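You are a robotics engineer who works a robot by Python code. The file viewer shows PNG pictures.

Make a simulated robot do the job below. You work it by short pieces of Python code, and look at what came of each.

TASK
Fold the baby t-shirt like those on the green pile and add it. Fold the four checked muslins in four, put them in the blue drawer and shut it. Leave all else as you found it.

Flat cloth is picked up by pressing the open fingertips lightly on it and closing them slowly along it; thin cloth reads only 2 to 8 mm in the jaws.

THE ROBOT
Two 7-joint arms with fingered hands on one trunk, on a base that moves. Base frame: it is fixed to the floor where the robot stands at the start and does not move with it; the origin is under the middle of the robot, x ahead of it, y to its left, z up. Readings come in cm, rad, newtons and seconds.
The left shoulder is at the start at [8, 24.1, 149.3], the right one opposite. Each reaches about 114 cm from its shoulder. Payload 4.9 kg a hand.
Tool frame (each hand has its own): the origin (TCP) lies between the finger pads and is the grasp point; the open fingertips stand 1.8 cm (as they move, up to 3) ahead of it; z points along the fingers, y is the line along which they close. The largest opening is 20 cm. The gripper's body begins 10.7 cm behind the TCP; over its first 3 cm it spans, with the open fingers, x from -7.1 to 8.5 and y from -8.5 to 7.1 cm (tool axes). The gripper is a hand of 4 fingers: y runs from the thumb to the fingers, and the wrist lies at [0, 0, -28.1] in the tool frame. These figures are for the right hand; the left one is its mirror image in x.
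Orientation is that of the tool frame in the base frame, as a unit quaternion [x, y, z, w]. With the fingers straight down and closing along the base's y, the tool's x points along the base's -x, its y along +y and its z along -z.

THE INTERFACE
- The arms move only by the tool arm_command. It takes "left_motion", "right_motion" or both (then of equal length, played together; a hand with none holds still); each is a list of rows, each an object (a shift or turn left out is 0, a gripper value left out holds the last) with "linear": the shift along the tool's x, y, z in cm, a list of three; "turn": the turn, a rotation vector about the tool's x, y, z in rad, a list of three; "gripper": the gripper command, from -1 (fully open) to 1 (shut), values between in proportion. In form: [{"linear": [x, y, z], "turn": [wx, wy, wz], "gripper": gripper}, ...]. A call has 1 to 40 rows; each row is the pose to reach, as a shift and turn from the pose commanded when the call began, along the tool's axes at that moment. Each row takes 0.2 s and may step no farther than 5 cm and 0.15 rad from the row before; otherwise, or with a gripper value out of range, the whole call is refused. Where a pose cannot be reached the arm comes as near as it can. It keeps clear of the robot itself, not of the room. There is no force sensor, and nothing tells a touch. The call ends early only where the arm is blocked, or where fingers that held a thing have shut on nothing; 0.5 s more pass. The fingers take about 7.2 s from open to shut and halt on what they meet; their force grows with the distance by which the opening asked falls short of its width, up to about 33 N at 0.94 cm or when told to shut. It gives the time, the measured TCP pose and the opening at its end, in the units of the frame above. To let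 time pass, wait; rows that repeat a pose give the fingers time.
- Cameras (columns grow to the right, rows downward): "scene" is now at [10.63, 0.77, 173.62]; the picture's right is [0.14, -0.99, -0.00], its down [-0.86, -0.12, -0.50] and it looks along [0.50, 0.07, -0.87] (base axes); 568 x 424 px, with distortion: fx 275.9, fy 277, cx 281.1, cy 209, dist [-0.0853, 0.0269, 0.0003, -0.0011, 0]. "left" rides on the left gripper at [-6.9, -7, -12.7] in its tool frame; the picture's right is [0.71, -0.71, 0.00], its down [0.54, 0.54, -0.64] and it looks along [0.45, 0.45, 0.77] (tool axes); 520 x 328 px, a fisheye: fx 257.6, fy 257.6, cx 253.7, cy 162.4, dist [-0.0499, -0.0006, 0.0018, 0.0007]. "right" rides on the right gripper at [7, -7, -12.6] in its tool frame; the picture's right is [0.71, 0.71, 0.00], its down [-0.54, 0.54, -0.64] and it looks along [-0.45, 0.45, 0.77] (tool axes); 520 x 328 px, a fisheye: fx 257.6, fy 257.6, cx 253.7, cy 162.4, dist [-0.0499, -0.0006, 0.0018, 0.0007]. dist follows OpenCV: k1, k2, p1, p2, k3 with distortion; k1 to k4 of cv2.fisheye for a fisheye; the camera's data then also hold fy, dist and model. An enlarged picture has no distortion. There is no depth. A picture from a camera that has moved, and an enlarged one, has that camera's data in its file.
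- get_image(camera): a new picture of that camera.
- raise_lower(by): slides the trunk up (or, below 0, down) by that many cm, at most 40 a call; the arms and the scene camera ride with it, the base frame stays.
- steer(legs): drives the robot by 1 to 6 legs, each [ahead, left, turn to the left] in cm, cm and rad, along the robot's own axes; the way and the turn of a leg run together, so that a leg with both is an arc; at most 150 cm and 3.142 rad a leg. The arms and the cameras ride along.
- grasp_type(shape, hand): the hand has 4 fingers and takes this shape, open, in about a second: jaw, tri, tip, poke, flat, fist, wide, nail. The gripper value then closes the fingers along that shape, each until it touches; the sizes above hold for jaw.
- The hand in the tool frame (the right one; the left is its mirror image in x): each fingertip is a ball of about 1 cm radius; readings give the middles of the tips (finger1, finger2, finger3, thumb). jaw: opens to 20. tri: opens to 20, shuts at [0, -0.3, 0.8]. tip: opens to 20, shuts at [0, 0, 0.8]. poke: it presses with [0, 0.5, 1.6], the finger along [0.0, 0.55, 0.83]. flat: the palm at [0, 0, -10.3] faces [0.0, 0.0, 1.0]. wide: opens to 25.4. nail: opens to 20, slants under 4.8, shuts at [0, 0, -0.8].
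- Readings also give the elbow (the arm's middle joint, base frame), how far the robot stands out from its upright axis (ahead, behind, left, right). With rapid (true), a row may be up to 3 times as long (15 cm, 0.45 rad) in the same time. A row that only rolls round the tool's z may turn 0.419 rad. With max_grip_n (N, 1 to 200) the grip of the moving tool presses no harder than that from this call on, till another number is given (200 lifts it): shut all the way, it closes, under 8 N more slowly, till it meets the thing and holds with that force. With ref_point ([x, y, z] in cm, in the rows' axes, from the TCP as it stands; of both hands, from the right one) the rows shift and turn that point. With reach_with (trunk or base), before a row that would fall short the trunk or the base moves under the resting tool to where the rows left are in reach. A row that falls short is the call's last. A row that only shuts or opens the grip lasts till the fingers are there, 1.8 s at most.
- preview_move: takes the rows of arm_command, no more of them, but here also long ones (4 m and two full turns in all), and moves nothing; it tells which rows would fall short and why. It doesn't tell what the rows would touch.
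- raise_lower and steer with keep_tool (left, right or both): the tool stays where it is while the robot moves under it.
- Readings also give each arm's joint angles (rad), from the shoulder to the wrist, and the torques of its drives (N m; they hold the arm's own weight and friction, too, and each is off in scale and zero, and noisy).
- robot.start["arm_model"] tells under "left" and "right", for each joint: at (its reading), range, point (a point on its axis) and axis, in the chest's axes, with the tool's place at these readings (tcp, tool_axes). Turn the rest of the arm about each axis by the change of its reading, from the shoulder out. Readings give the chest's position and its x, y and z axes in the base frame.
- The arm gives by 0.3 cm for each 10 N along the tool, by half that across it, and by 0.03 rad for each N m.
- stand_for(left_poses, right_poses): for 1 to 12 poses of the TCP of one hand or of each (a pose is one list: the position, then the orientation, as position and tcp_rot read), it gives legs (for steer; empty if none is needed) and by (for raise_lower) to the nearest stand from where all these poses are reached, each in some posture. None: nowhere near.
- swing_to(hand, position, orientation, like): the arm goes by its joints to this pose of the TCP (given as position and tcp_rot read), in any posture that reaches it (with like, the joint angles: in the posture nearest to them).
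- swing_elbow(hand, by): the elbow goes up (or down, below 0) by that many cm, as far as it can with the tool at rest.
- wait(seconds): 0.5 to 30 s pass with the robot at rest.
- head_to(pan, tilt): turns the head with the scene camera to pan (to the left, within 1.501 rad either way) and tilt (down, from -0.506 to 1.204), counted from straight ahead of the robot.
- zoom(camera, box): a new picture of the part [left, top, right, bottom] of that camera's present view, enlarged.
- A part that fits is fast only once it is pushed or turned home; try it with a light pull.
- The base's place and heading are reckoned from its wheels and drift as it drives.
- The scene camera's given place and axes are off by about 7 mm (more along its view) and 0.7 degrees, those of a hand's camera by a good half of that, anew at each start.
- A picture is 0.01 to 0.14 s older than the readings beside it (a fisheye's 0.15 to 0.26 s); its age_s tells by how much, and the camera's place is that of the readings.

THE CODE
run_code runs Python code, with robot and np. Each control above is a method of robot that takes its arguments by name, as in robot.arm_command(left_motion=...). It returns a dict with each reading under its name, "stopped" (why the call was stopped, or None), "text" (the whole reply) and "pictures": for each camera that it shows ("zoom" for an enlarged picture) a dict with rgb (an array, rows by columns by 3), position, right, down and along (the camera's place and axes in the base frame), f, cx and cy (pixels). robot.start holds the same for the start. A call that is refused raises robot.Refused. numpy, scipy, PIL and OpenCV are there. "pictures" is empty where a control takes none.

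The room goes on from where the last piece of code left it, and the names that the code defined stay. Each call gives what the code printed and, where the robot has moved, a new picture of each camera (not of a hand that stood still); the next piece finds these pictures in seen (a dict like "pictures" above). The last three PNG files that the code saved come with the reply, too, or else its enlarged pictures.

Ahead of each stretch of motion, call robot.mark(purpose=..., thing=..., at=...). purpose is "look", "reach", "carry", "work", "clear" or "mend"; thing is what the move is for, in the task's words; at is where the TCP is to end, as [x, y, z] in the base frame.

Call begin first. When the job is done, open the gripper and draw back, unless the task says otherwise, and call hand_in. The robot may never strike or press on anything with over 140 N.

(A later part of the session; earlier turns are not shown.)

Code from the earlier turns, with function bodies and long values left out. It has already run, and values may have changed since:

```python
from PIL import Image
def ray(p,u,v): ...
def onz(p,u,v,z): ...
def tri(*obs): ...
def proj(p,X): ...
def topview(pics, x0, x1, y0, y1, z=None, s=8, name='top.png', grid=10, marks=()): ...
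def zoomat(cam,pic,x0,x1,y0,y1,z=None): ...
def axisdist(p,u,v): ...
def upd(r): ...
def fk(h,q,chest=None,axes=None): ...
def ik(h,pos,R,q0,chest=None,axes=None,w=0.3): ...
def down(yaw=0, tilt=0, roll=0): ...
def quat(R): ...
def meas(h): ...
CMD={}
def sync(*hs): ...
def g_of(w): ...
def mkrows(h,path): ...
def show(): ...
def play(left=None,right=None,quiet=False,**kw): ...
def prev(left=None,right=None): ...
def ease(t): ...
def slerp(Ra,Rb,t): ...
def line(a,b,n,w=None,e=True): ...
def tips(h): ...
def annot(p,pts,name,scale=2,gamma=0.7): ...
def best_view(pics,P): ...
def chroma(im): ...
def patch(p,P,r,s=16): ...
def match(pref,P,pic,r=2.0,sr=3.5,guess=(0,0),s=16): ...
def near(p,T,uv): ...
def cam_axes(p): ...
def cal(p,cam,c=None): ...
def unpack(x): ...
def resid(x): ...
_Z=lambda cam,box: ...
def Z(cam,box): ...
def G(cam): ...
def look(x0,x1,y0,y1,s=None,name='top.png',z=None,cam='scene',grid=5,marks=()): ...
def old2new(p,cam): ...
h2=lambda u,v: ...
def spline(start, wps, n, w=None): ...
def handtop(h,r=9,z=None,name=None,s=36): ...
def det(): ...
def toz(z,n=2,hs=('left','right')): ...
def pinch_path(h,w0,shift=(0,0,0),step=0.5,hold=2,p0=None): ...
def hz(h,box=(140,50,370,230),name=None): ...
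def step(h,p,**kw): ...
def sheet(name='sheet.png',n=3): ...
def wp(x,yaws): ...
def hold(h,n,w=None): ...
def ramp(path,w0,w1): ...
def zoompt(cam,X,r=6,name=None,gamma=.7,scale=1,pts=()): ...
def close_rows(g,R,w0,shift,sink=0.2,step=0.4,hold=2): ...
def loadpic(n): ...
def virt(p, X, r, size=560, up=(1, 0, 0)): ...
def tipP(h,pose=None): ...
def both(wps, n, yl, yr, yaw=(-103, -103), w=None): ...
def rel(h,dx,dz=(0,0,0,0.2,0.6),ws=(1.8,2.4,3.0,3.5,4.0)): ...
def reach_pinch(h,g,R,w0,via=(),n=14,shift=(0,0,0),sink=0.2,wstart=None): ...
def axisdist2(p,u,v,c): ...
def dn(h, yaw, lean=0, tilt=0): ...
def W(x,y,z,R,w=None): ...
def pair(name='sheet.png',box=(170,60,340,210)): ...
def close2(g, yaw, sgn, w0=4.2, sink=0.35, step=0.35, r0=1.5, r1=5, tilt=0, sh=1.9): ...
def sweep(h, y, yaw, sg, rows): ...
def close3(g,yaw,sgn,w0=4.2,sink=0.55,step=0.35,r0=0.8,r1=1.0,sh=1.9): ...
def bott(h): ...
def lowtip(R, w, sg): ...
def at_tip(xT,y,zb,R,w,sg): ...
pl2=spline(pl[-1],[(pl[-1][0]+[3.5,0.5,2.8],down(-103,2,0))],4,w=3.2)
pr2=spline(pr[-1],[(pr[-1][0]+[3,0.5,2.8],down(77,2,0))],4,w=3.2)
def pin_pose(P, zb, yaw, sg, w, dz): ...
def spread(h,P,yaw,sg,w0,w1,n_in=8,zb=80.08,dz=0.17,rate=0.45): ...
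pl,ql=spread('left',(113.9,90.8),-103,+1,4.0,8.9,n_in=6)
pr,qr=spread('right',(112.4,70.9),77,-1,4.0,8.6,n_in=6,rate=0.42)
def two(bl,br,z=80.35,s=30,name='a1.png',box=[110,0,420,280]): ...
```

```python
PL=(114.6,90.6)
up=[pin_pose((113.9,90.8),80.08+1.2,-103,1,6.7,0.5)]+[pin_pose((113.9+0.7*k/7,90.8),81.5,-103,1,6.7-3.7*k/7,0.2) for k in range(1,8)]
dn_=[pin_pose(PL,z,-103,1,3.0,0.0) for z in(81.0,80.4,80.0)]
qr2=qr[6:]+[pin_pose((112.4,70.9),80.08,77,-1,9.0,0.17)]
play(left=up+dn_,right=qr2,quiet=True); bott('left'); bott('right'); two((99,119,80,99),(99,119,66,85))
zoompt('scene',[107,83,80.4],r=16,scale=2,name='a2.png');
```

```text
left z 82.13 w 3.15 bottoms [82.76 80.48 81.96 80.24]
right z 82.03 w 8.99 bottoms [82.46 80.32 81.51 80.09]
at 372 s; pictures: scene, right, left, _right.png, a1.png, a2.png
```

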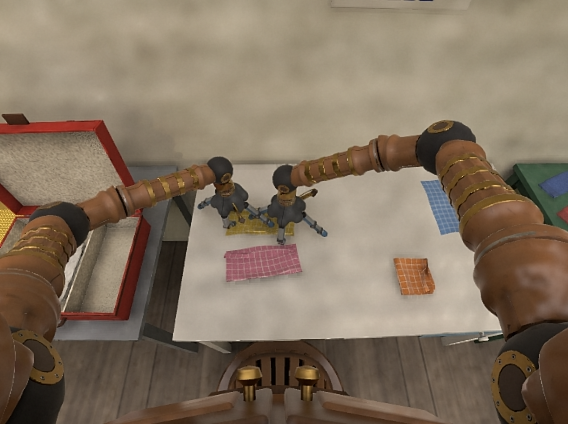

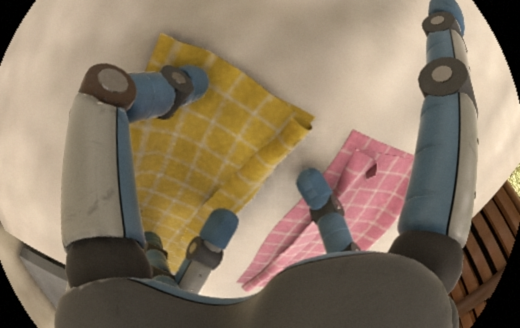

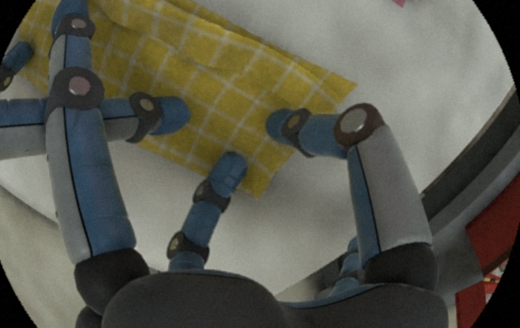

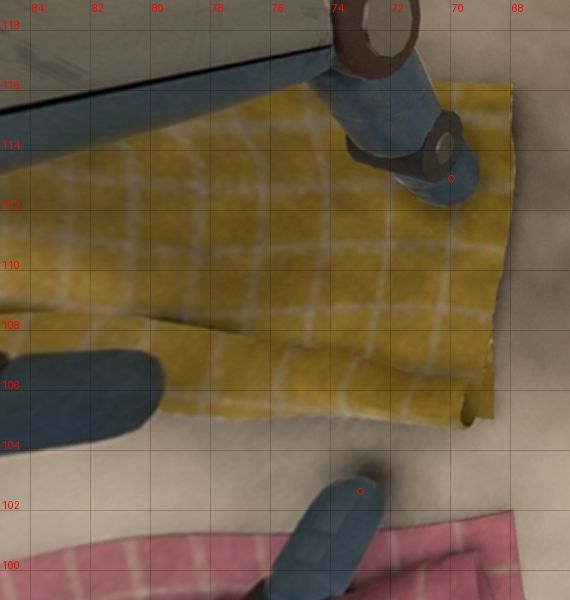

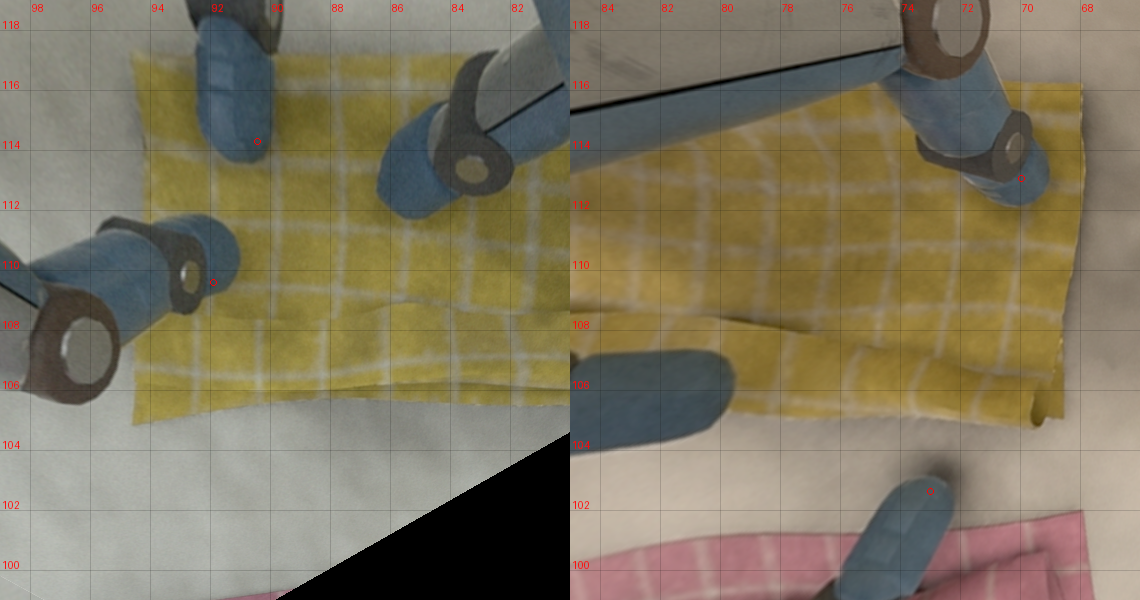

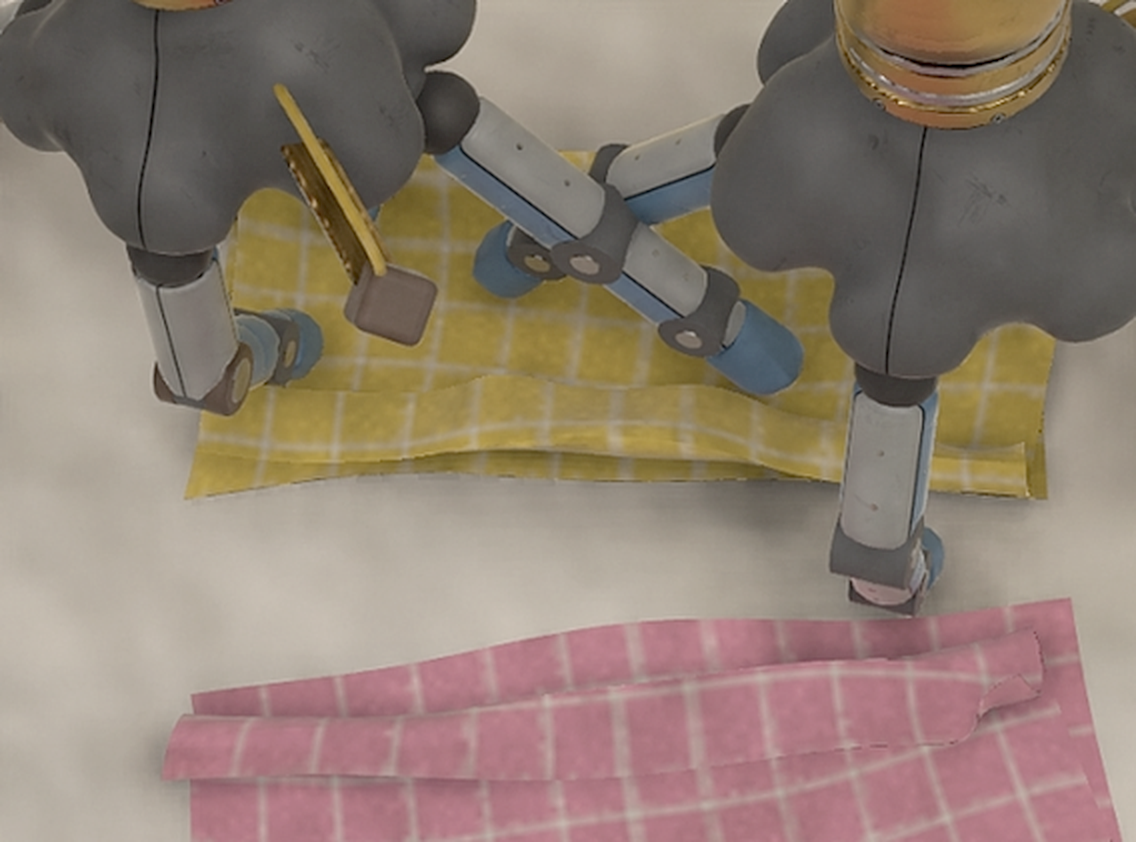

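```python
robot.mark(purpose='mend',thing='yellow muslin',at=[111,82,82])
a=CMD['right'][0].copy()
pr=ramp(spline(CMD['right'],[(a+[0.8,-0.3,1.6],down(77)),(a+[1,-8,6],down(72)),(np.array([106,46,93.]),down(35))],18),9,4.2)
b=CMD['left'][0].copy()
A=pin_pose((114.7,82.3),81.8,-90,1,3.0,0.03); B=pin_pose((114.7,82.3),79.9,-90,1,3.0,0.03)
pl=line(CMD['left'],(b+[-0.8,0.3,2.0],down(-103)),4,w=3.0); pl+=[pl[-1]]*4
pl+=spline(pl[-1],[(A[0]+[0,2,0.5],down(-93)),(A[0],A[1])],10,w=3.0)
play(left=pl,right=pr,quiet=True); bott('left')
def one(h,b,z=80.35,s=34,name='a1.png',box=[110,0,420,280]):
    p_=G(h); zz=Z(h,box); T=tips(h); topview([p_,zz],*b,z=z,s=s,name=name,grid=2,marks=[T[1],T[3]])
one('left',(100,120,66,98)); zoompt('scene',[107,82,80.4],r=16,scale=2,name='a2.png');
```

```text
left z 83.53 w 3.07 bottoms [83.64 81.74 83.91 81.72]
at 377 s; pictures: scene, right, left, a1.png, a2.png
```

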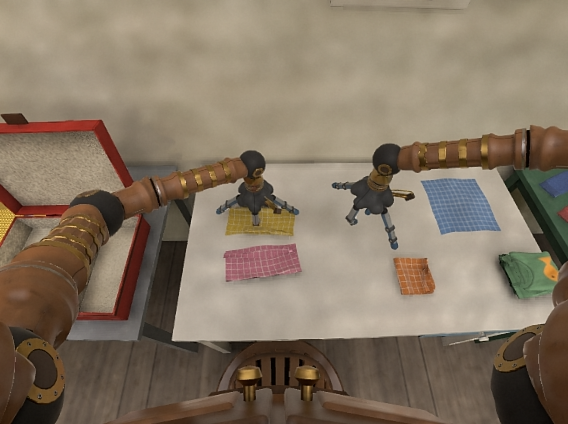

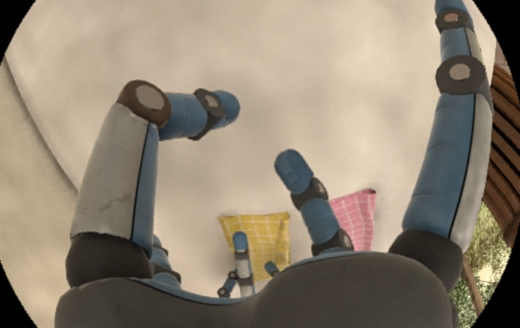

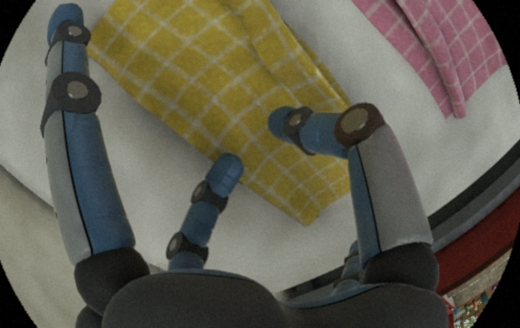

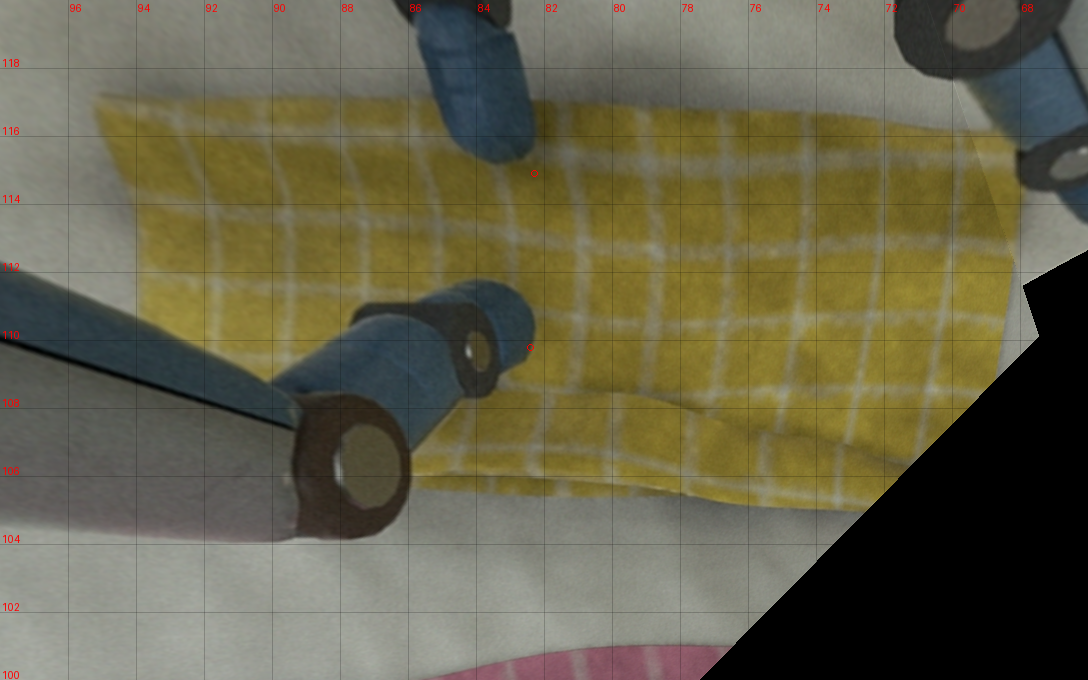

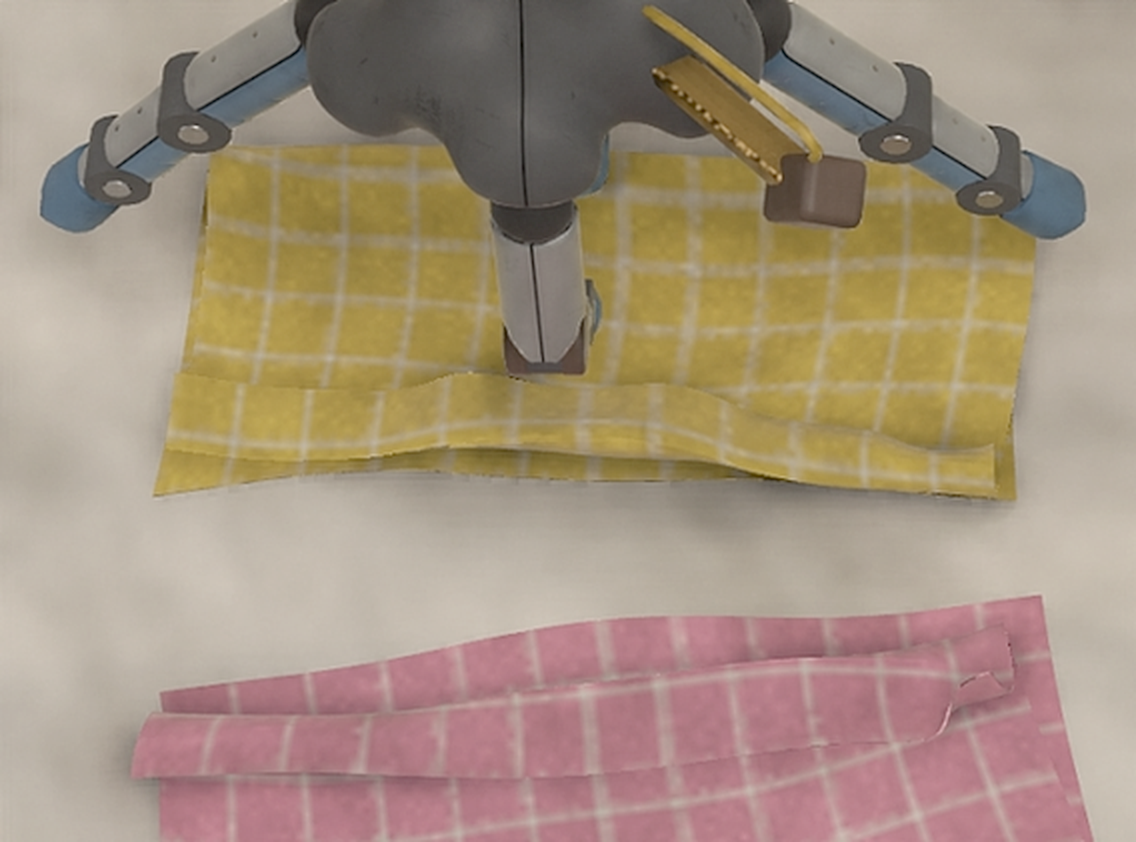

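```python
PL=(114.7,82.6)
B=pin_pose(PL,79.9,-90,1,3.0,0.0)
robot.mark(purpose='work',thing='yellow muslin',at=[108.9,82.6,81.7])
q=[pin_pose(PL,79.9,-90,1,3.0+6.8*k/16,0.0-0.2*max(0,k-8)/8) for k in range(1,17)]
play(left=line(CMD['left'],B,4,w=3.0)+q[:9],quiet=True); bott('left')
zoompt('left',[107,82,80.5],r=8,scale=2,name='a1.png'); zoompt('scene',[107,82,80.4],r=16,scale=2,name='a2.png');
```

```text
left z 81.77 w 6.81 bottoms [81.52 80.28 81.71 80.17]
at 381 s; pictures: scene, left, a1.png, a2.png
```

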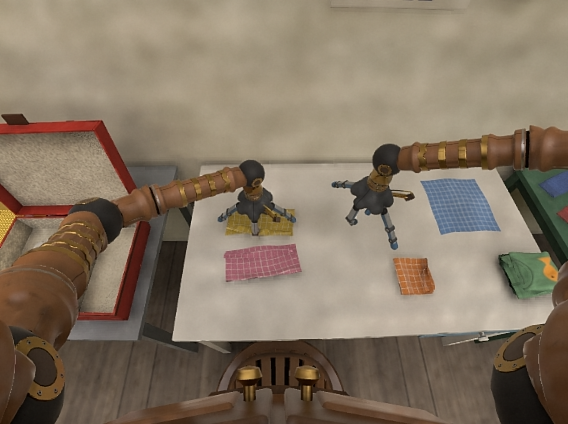

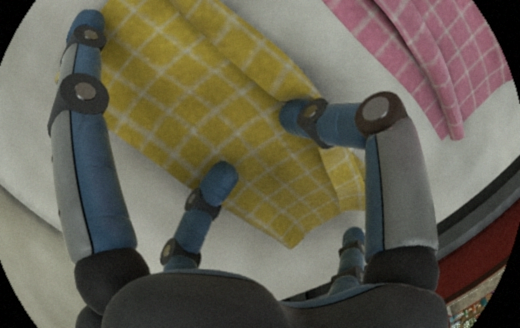

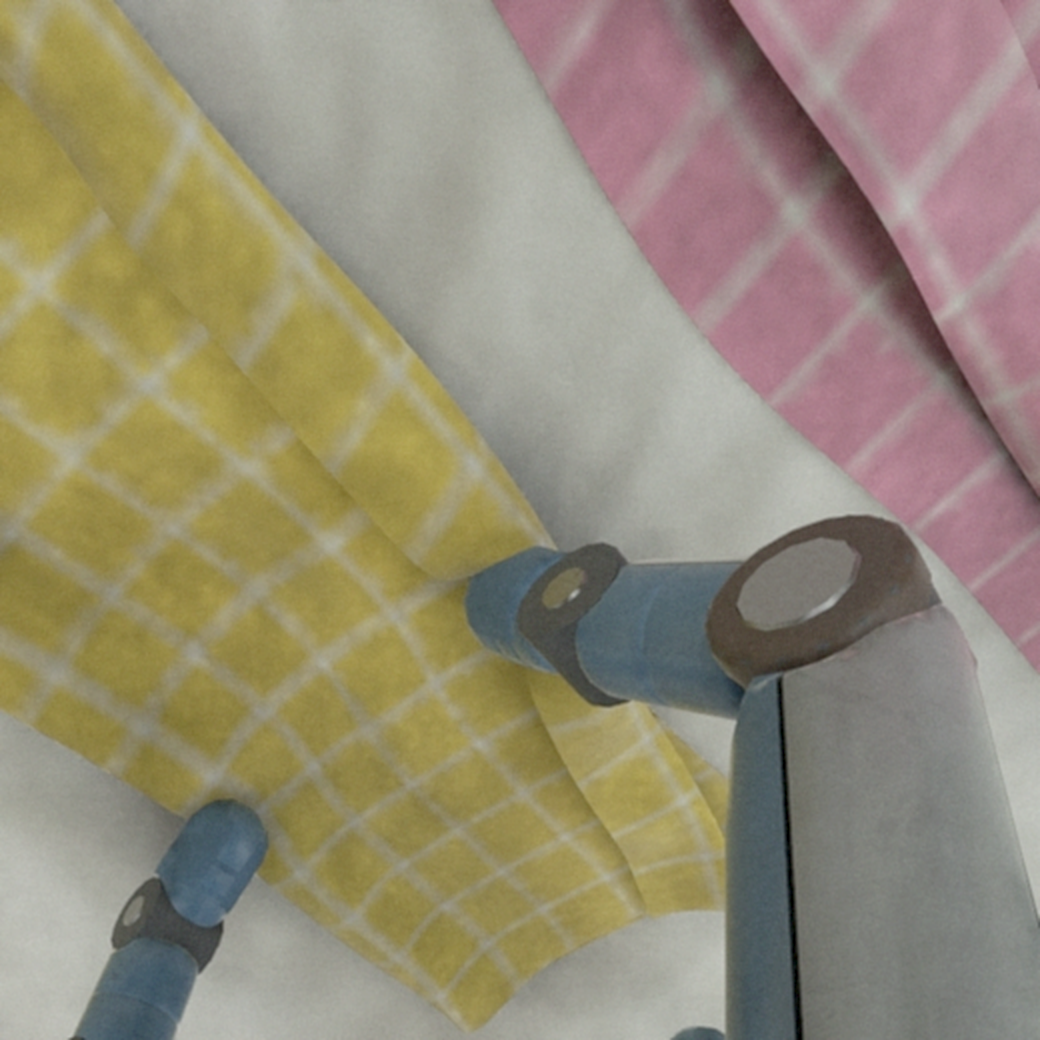

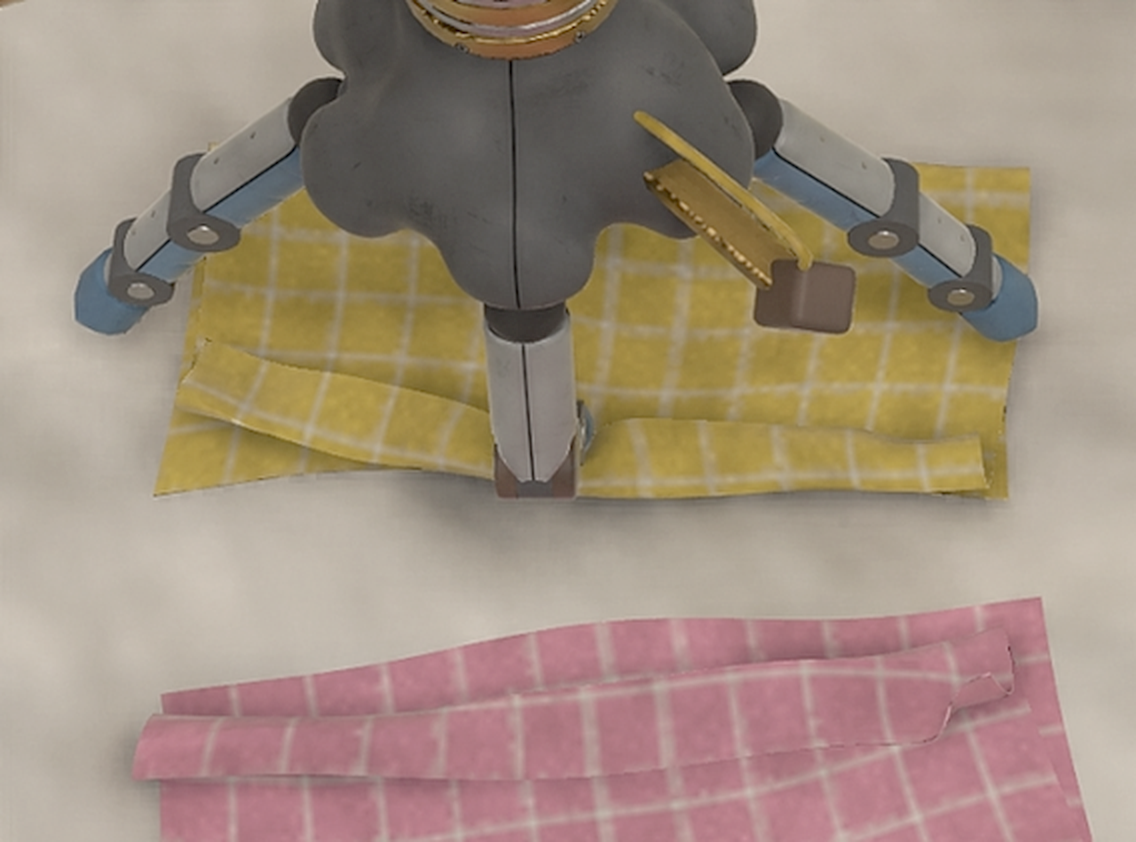

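```python
q=[pin_pose(PL,79.9,-90,1,6.83+3.9*k/9,-0.05-0.15*min(1,k/4)) for k in range(1,10)]
play(left=q,quiet=True); bott('left'); print(tips('left'))
zoompt('left',[105,82,80.5],r=8,scale=2,name='a1.png'); zoompt('scene',[107,82,80.4],r=16,scale=2,name='a2.png');
```

```text
left z 81.87 w 10.99 bottoms [82.13 80.11 82.16 80.13]
[[108.49  68.04  83.13]
 [115.02  82.56  81.11]
 [108.5   97.19  83.16]
 [102.2   82.53  81.13]]
at 384 s; pictures: scene, left, a1.png, a2.png
```

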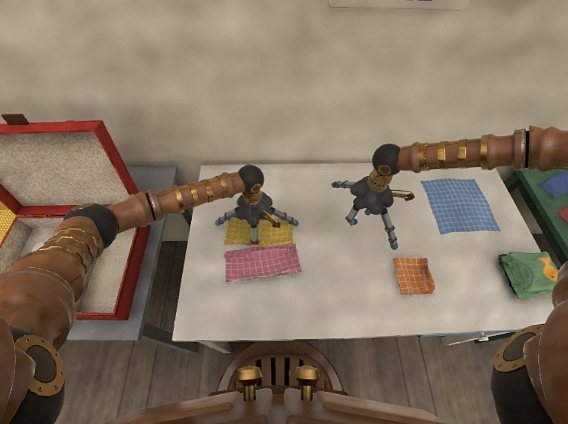

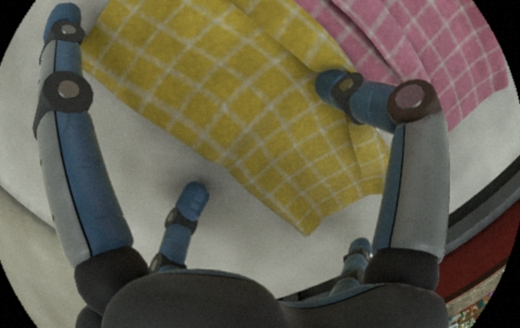

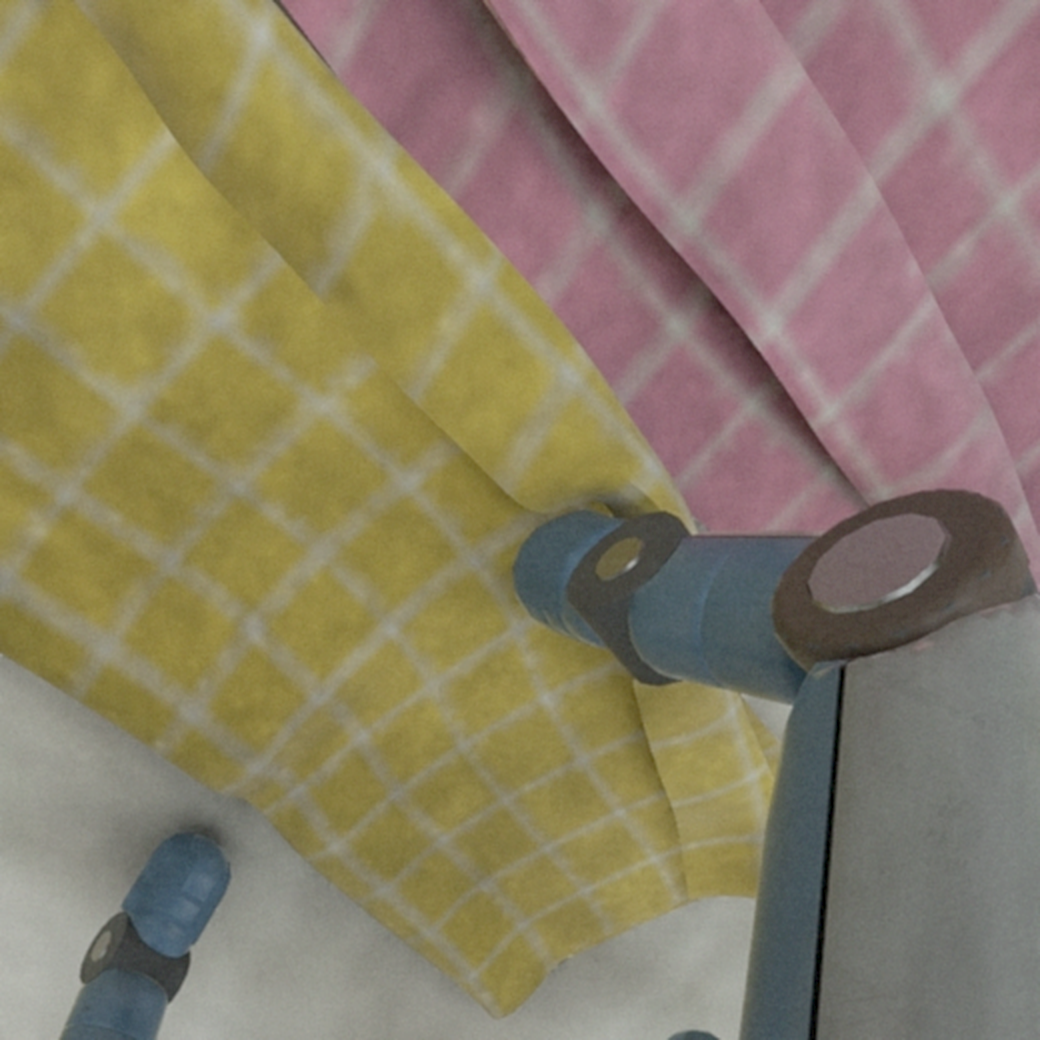

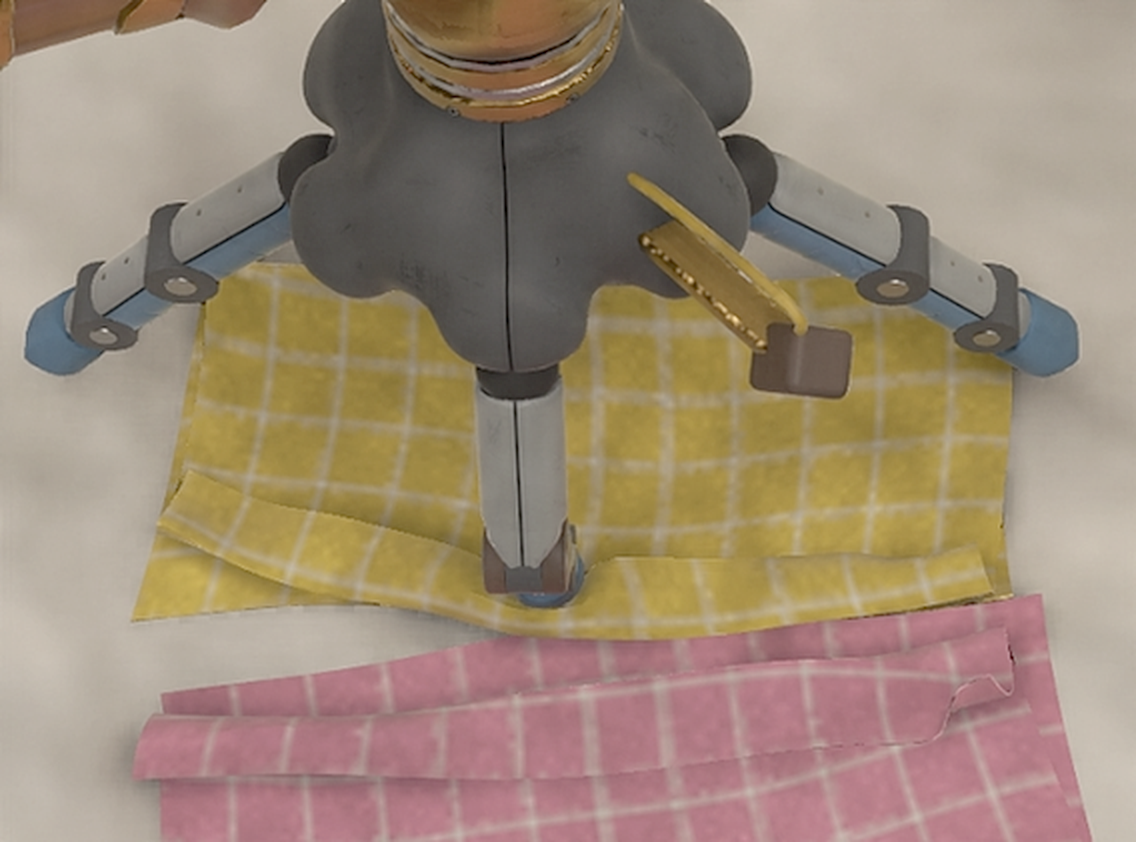

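```python
def tip2(S,zS,zP,yaw,sgS,w):
    # S: xy of the tip on side sgS; zS,zP: ball bottoms of that tip and of the other
    return pin_pose(S,zS,yaw,sgS,w,zP-zS)
S=(102.15,82.55)
robot.mark(purpose='mend',thing='yellow muslin',at=[108.6,82.6,82])
p=[tip2(S,80.25,81.0,-90,-1,10.7)]+[tip2(S,80.38,81.2,-90,-1,10.7-4.4*k/9) for k in range(1,10)]
p+=[tip2(S,80.33,80.5,-90,-1,6.3),tip2(S,80.25,79.92,-90,-1,6.3),tip2(S,80.25,79.92,-90,-1,6.3)]
play(left=p,quiet=True); bott('left'); print(tips('left')[[1,3]])
zoompt('left',[104,82,80.5],r=8,scale=2,name='a1.png');
```

```text
left z 81.81 w 6.07 bottoms [81.28 80.21 81.48 80.42]
[[109.46  82.51  81.21]
 [102.66  82.56  81.42]]
at 387 s; pictures: scene, left, a1.png
```

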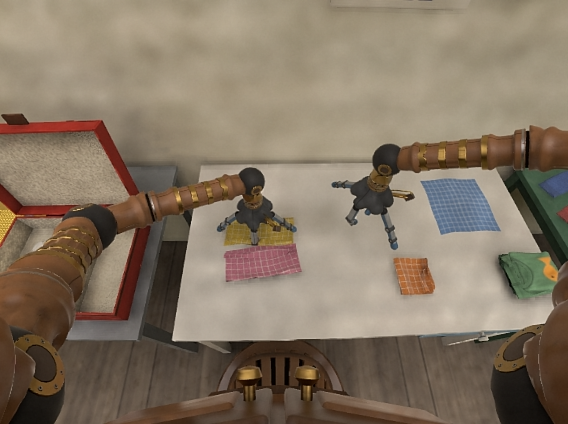

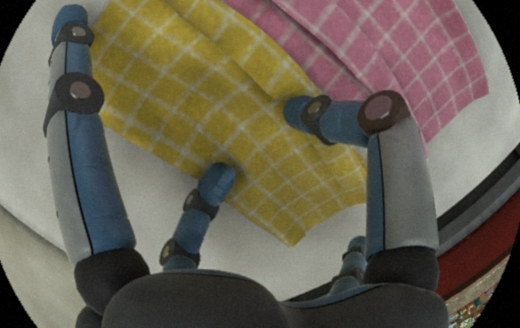

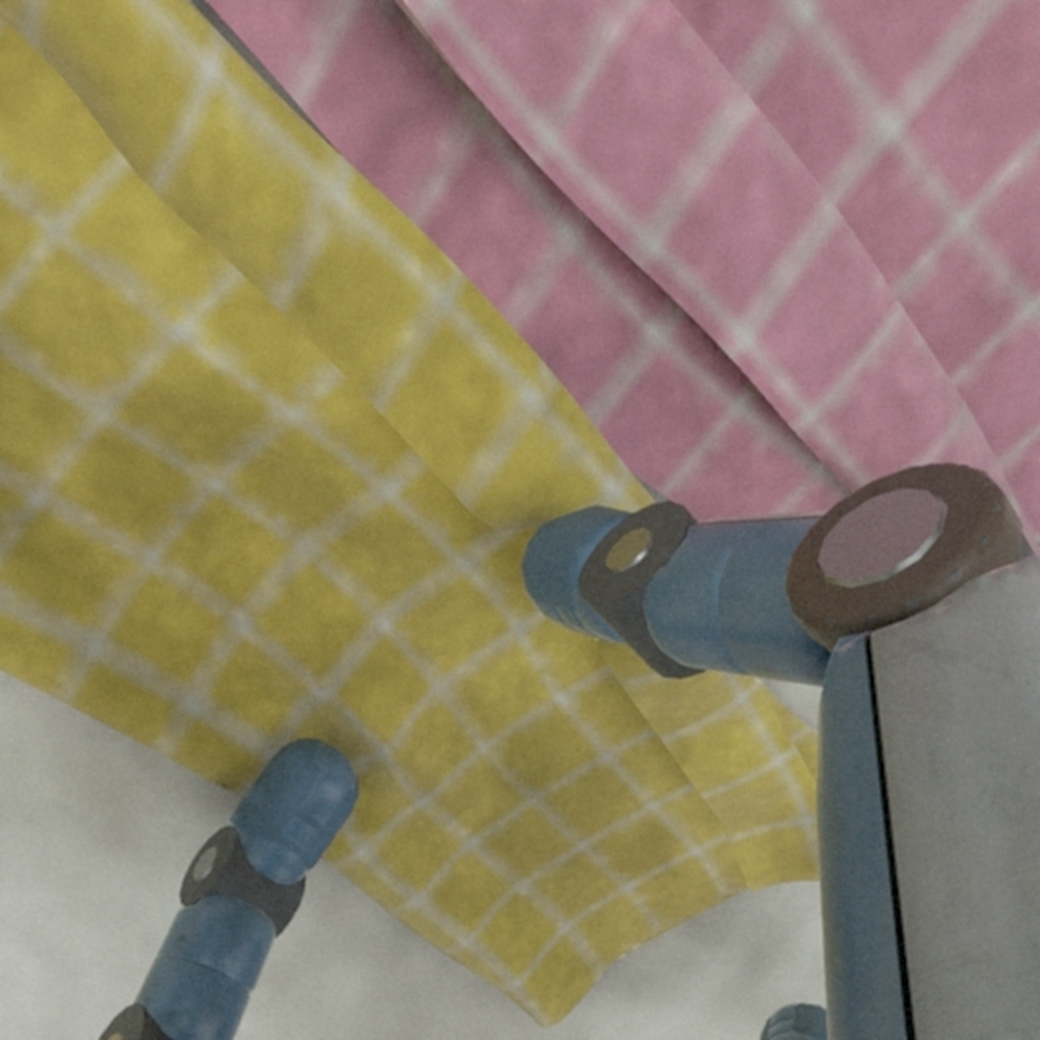

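```python
p=[tip2(S,80.14,79.92,-90,-1,6.3+5.4*k/12) for k in range(1,13)]
play(left=p[:6],quiet=True); bott('left'); print(tips('left')[[1,3]])
zoompt('left',[104,82,80.5],r=8,scale=2,name='a1.png'); zoompt('scene',[107,82,80.4],r=16,scale=2,name='a2.png');
```

```text
left z 82.02 w 9.14 bottoms [81.78 80.26 82.08 80.3 ]
[[113.49  82.48  81.26]
 [102.56  82.45  81.3 ]]
at 389 s; pictures: scene, left, a1.png, a2.png
```

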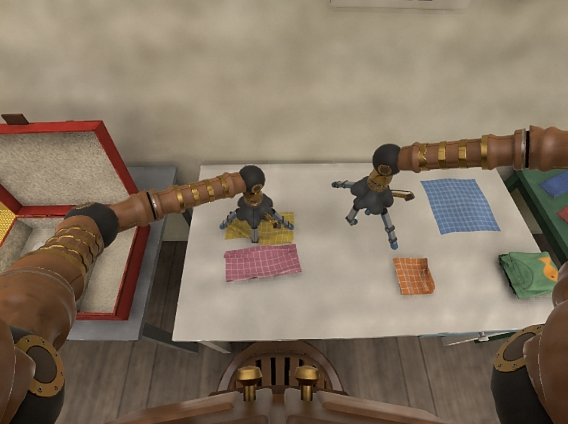

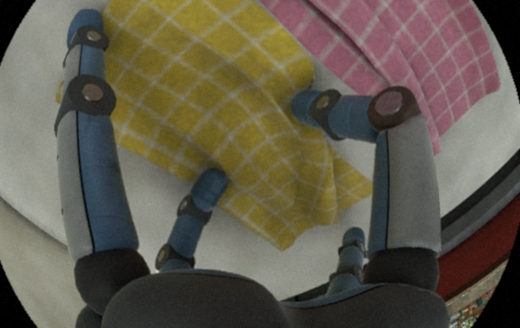

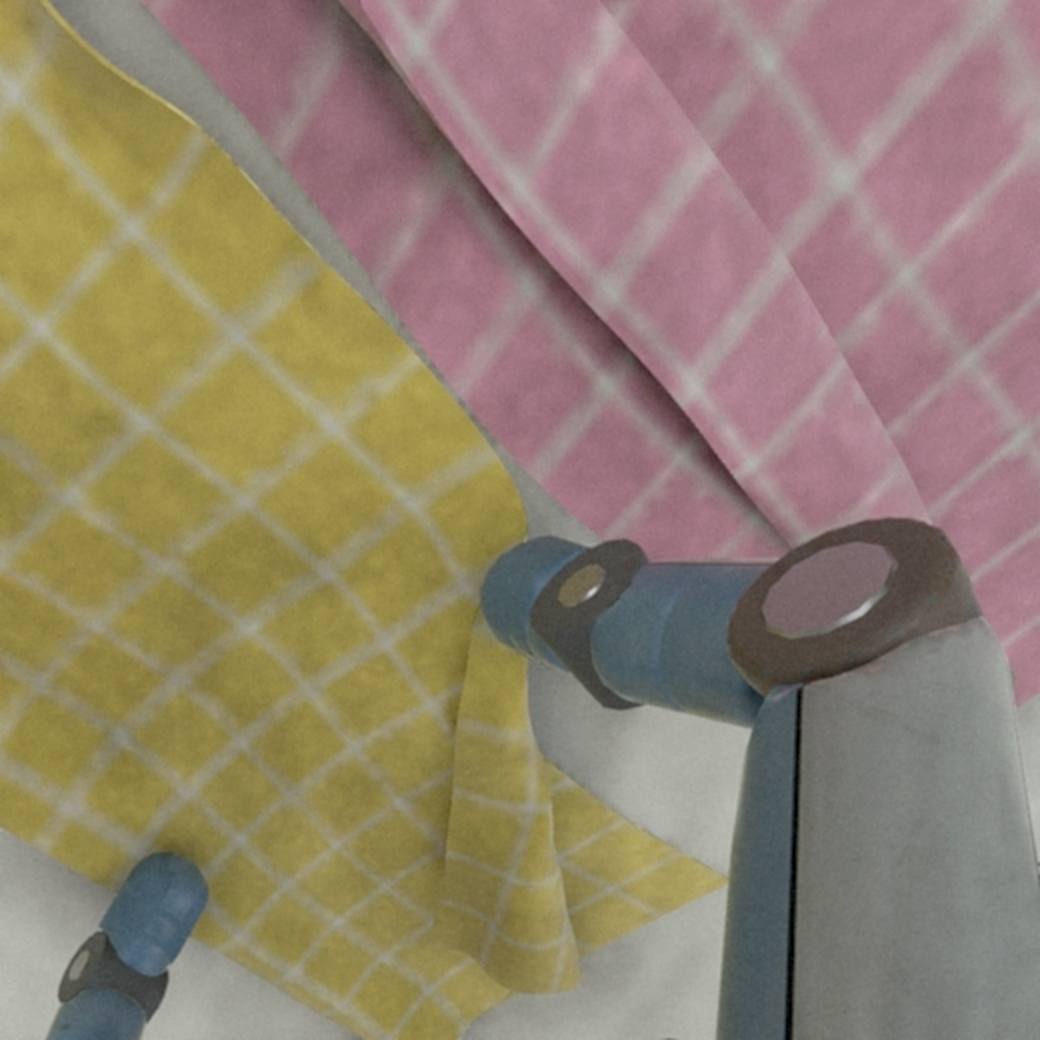

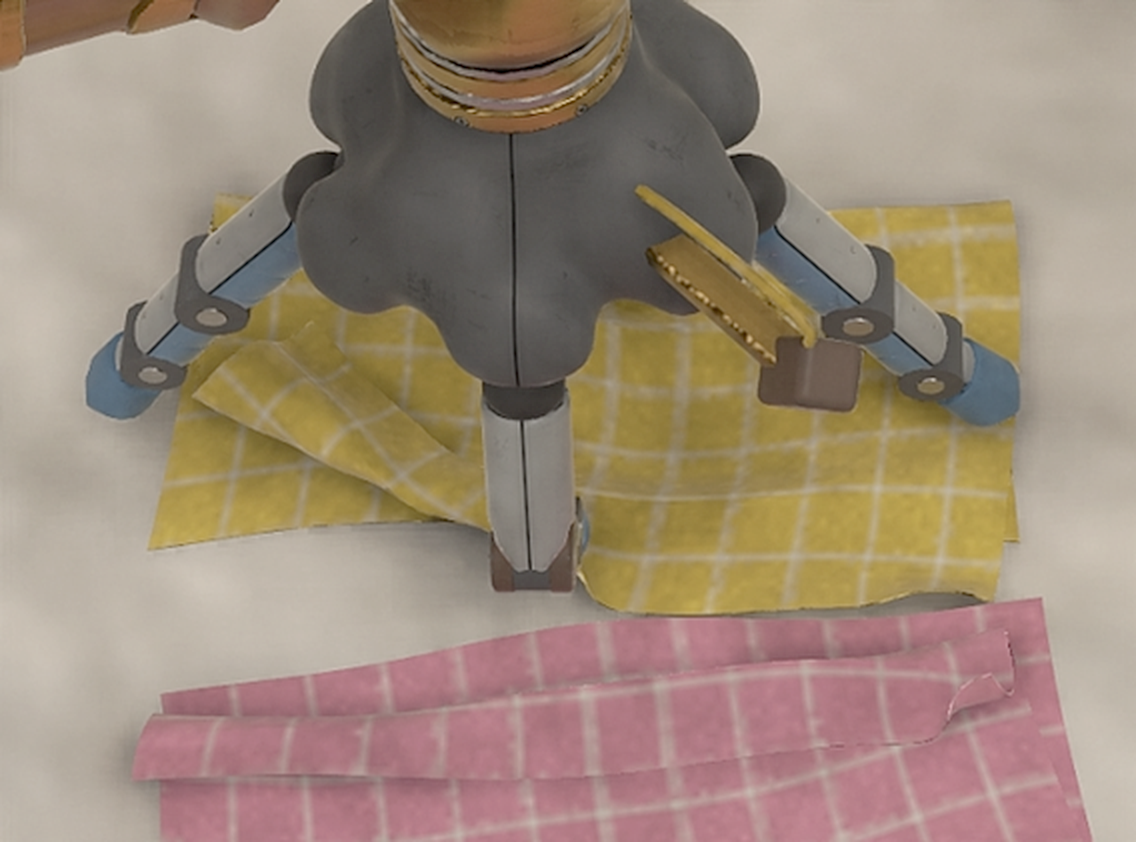

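```python
a=CMD['left'][0].copy()
R2=down(-128); 
A=pin_pose((113.0,82.6),82.3,-128,1,3.0,0.22)
p=ramp(spline(CMD['left'],[(a+[0,0,1.8],down(-91)),(a+[1.5,0.7,2.8],down(-110)),(A[0],A[1])],14),9.0,3.0)
p[0]=(p[0][0],p[0][1],9.0); p[1]=(p[1][0],p[1][1],9.0)
play(left=p,quiet=True); bott('left'); print(tips('left')[[1,3]])
one('left',(98,120,70,100),name='a1.png'); look(98,120,64,100,z=80.4,grid=2,s=28);
```

```text
left z 84.19 w 3.26 bottoms [84.3  82.28 84.54 82.54]
[[113.22  82.49  83.28]
 [109.18  85.54  83.54]]
scale 28
at 393 s; pictures: scene, left, a1.png, top.png
```

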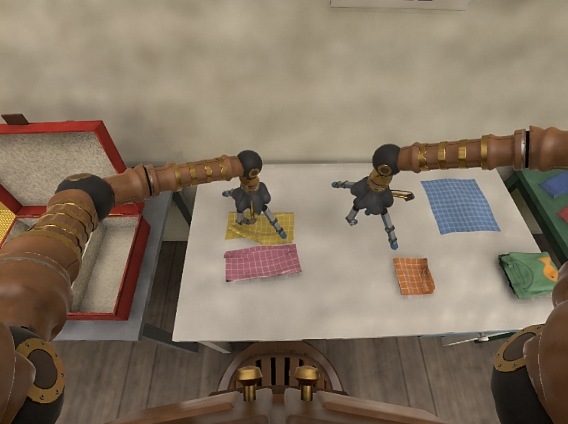

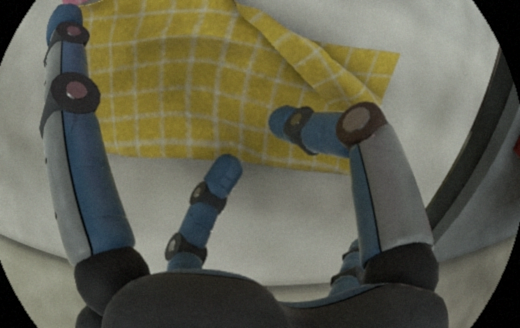

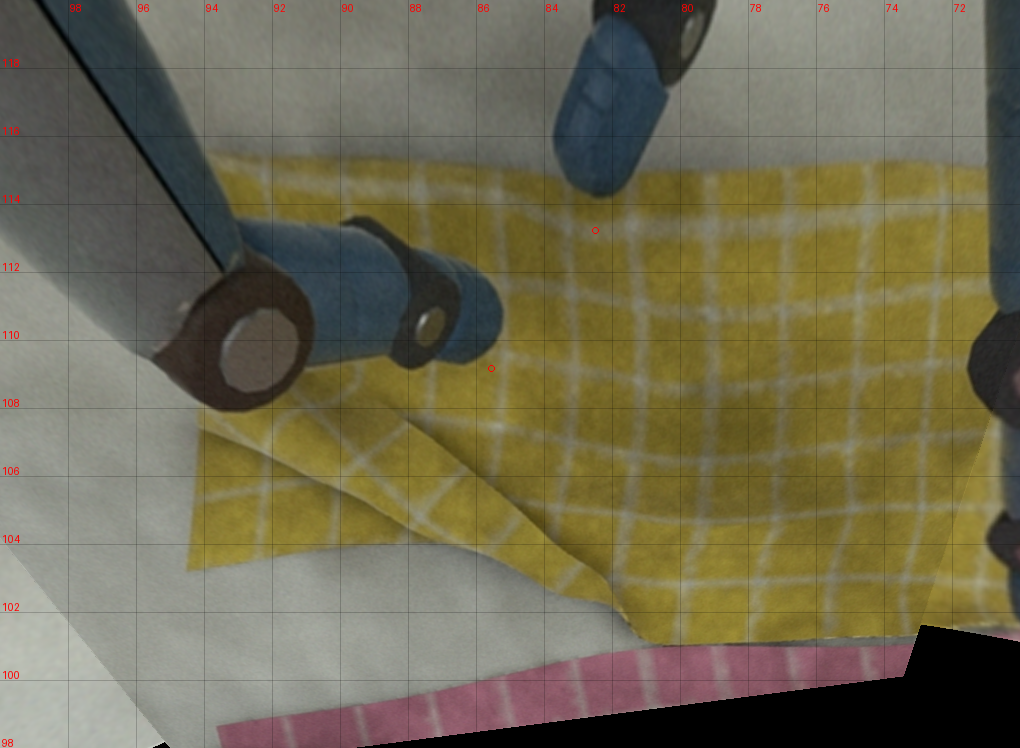

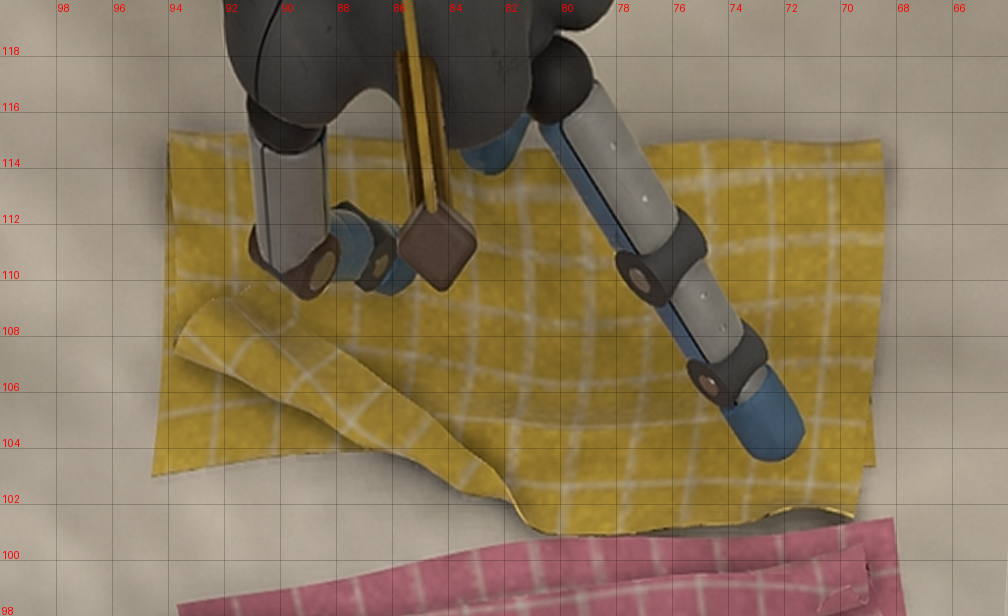

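```python
PL=(113.7,87.1); ya=-118
robot.mark(purpose='work',thing='yellow muslin',at=[108,90,81.8])
A=pin_pose(PL,81.4,ya,1,2.8,0.22); B=pin_pose(PL,79.92,ya,1,2.8,0.22)
p=spline(CMD['left'],[(A[0],A[1])],5,w=2.8); p+=line(p[-1],B,3,w=2.8)
q=[pin_pose(PL,79.92,ya,1,2.8+9.0*k/19,0.22-0.1*max(0,k-11)/8) for k in range(1,20)]
play(left=p+q[:11],quiet=True); bott('left'); print(tips('left')[[1,3]])
zoompt('left',[106,90,80.5],r=8,scale=2,name='a1.png'); zoompt('scene',[107,84,80.4],r=16,scale=2,name='a2.png');
```

```text
left z 81.99 w 8.14 bottoms [82.1  80.2  82.01 80.35]
[[114.01  86.93  81.2 ]
 [105.46  91.55  81.35]]
at 397 s; pictures: scene, left, a1.png, a2.png
```

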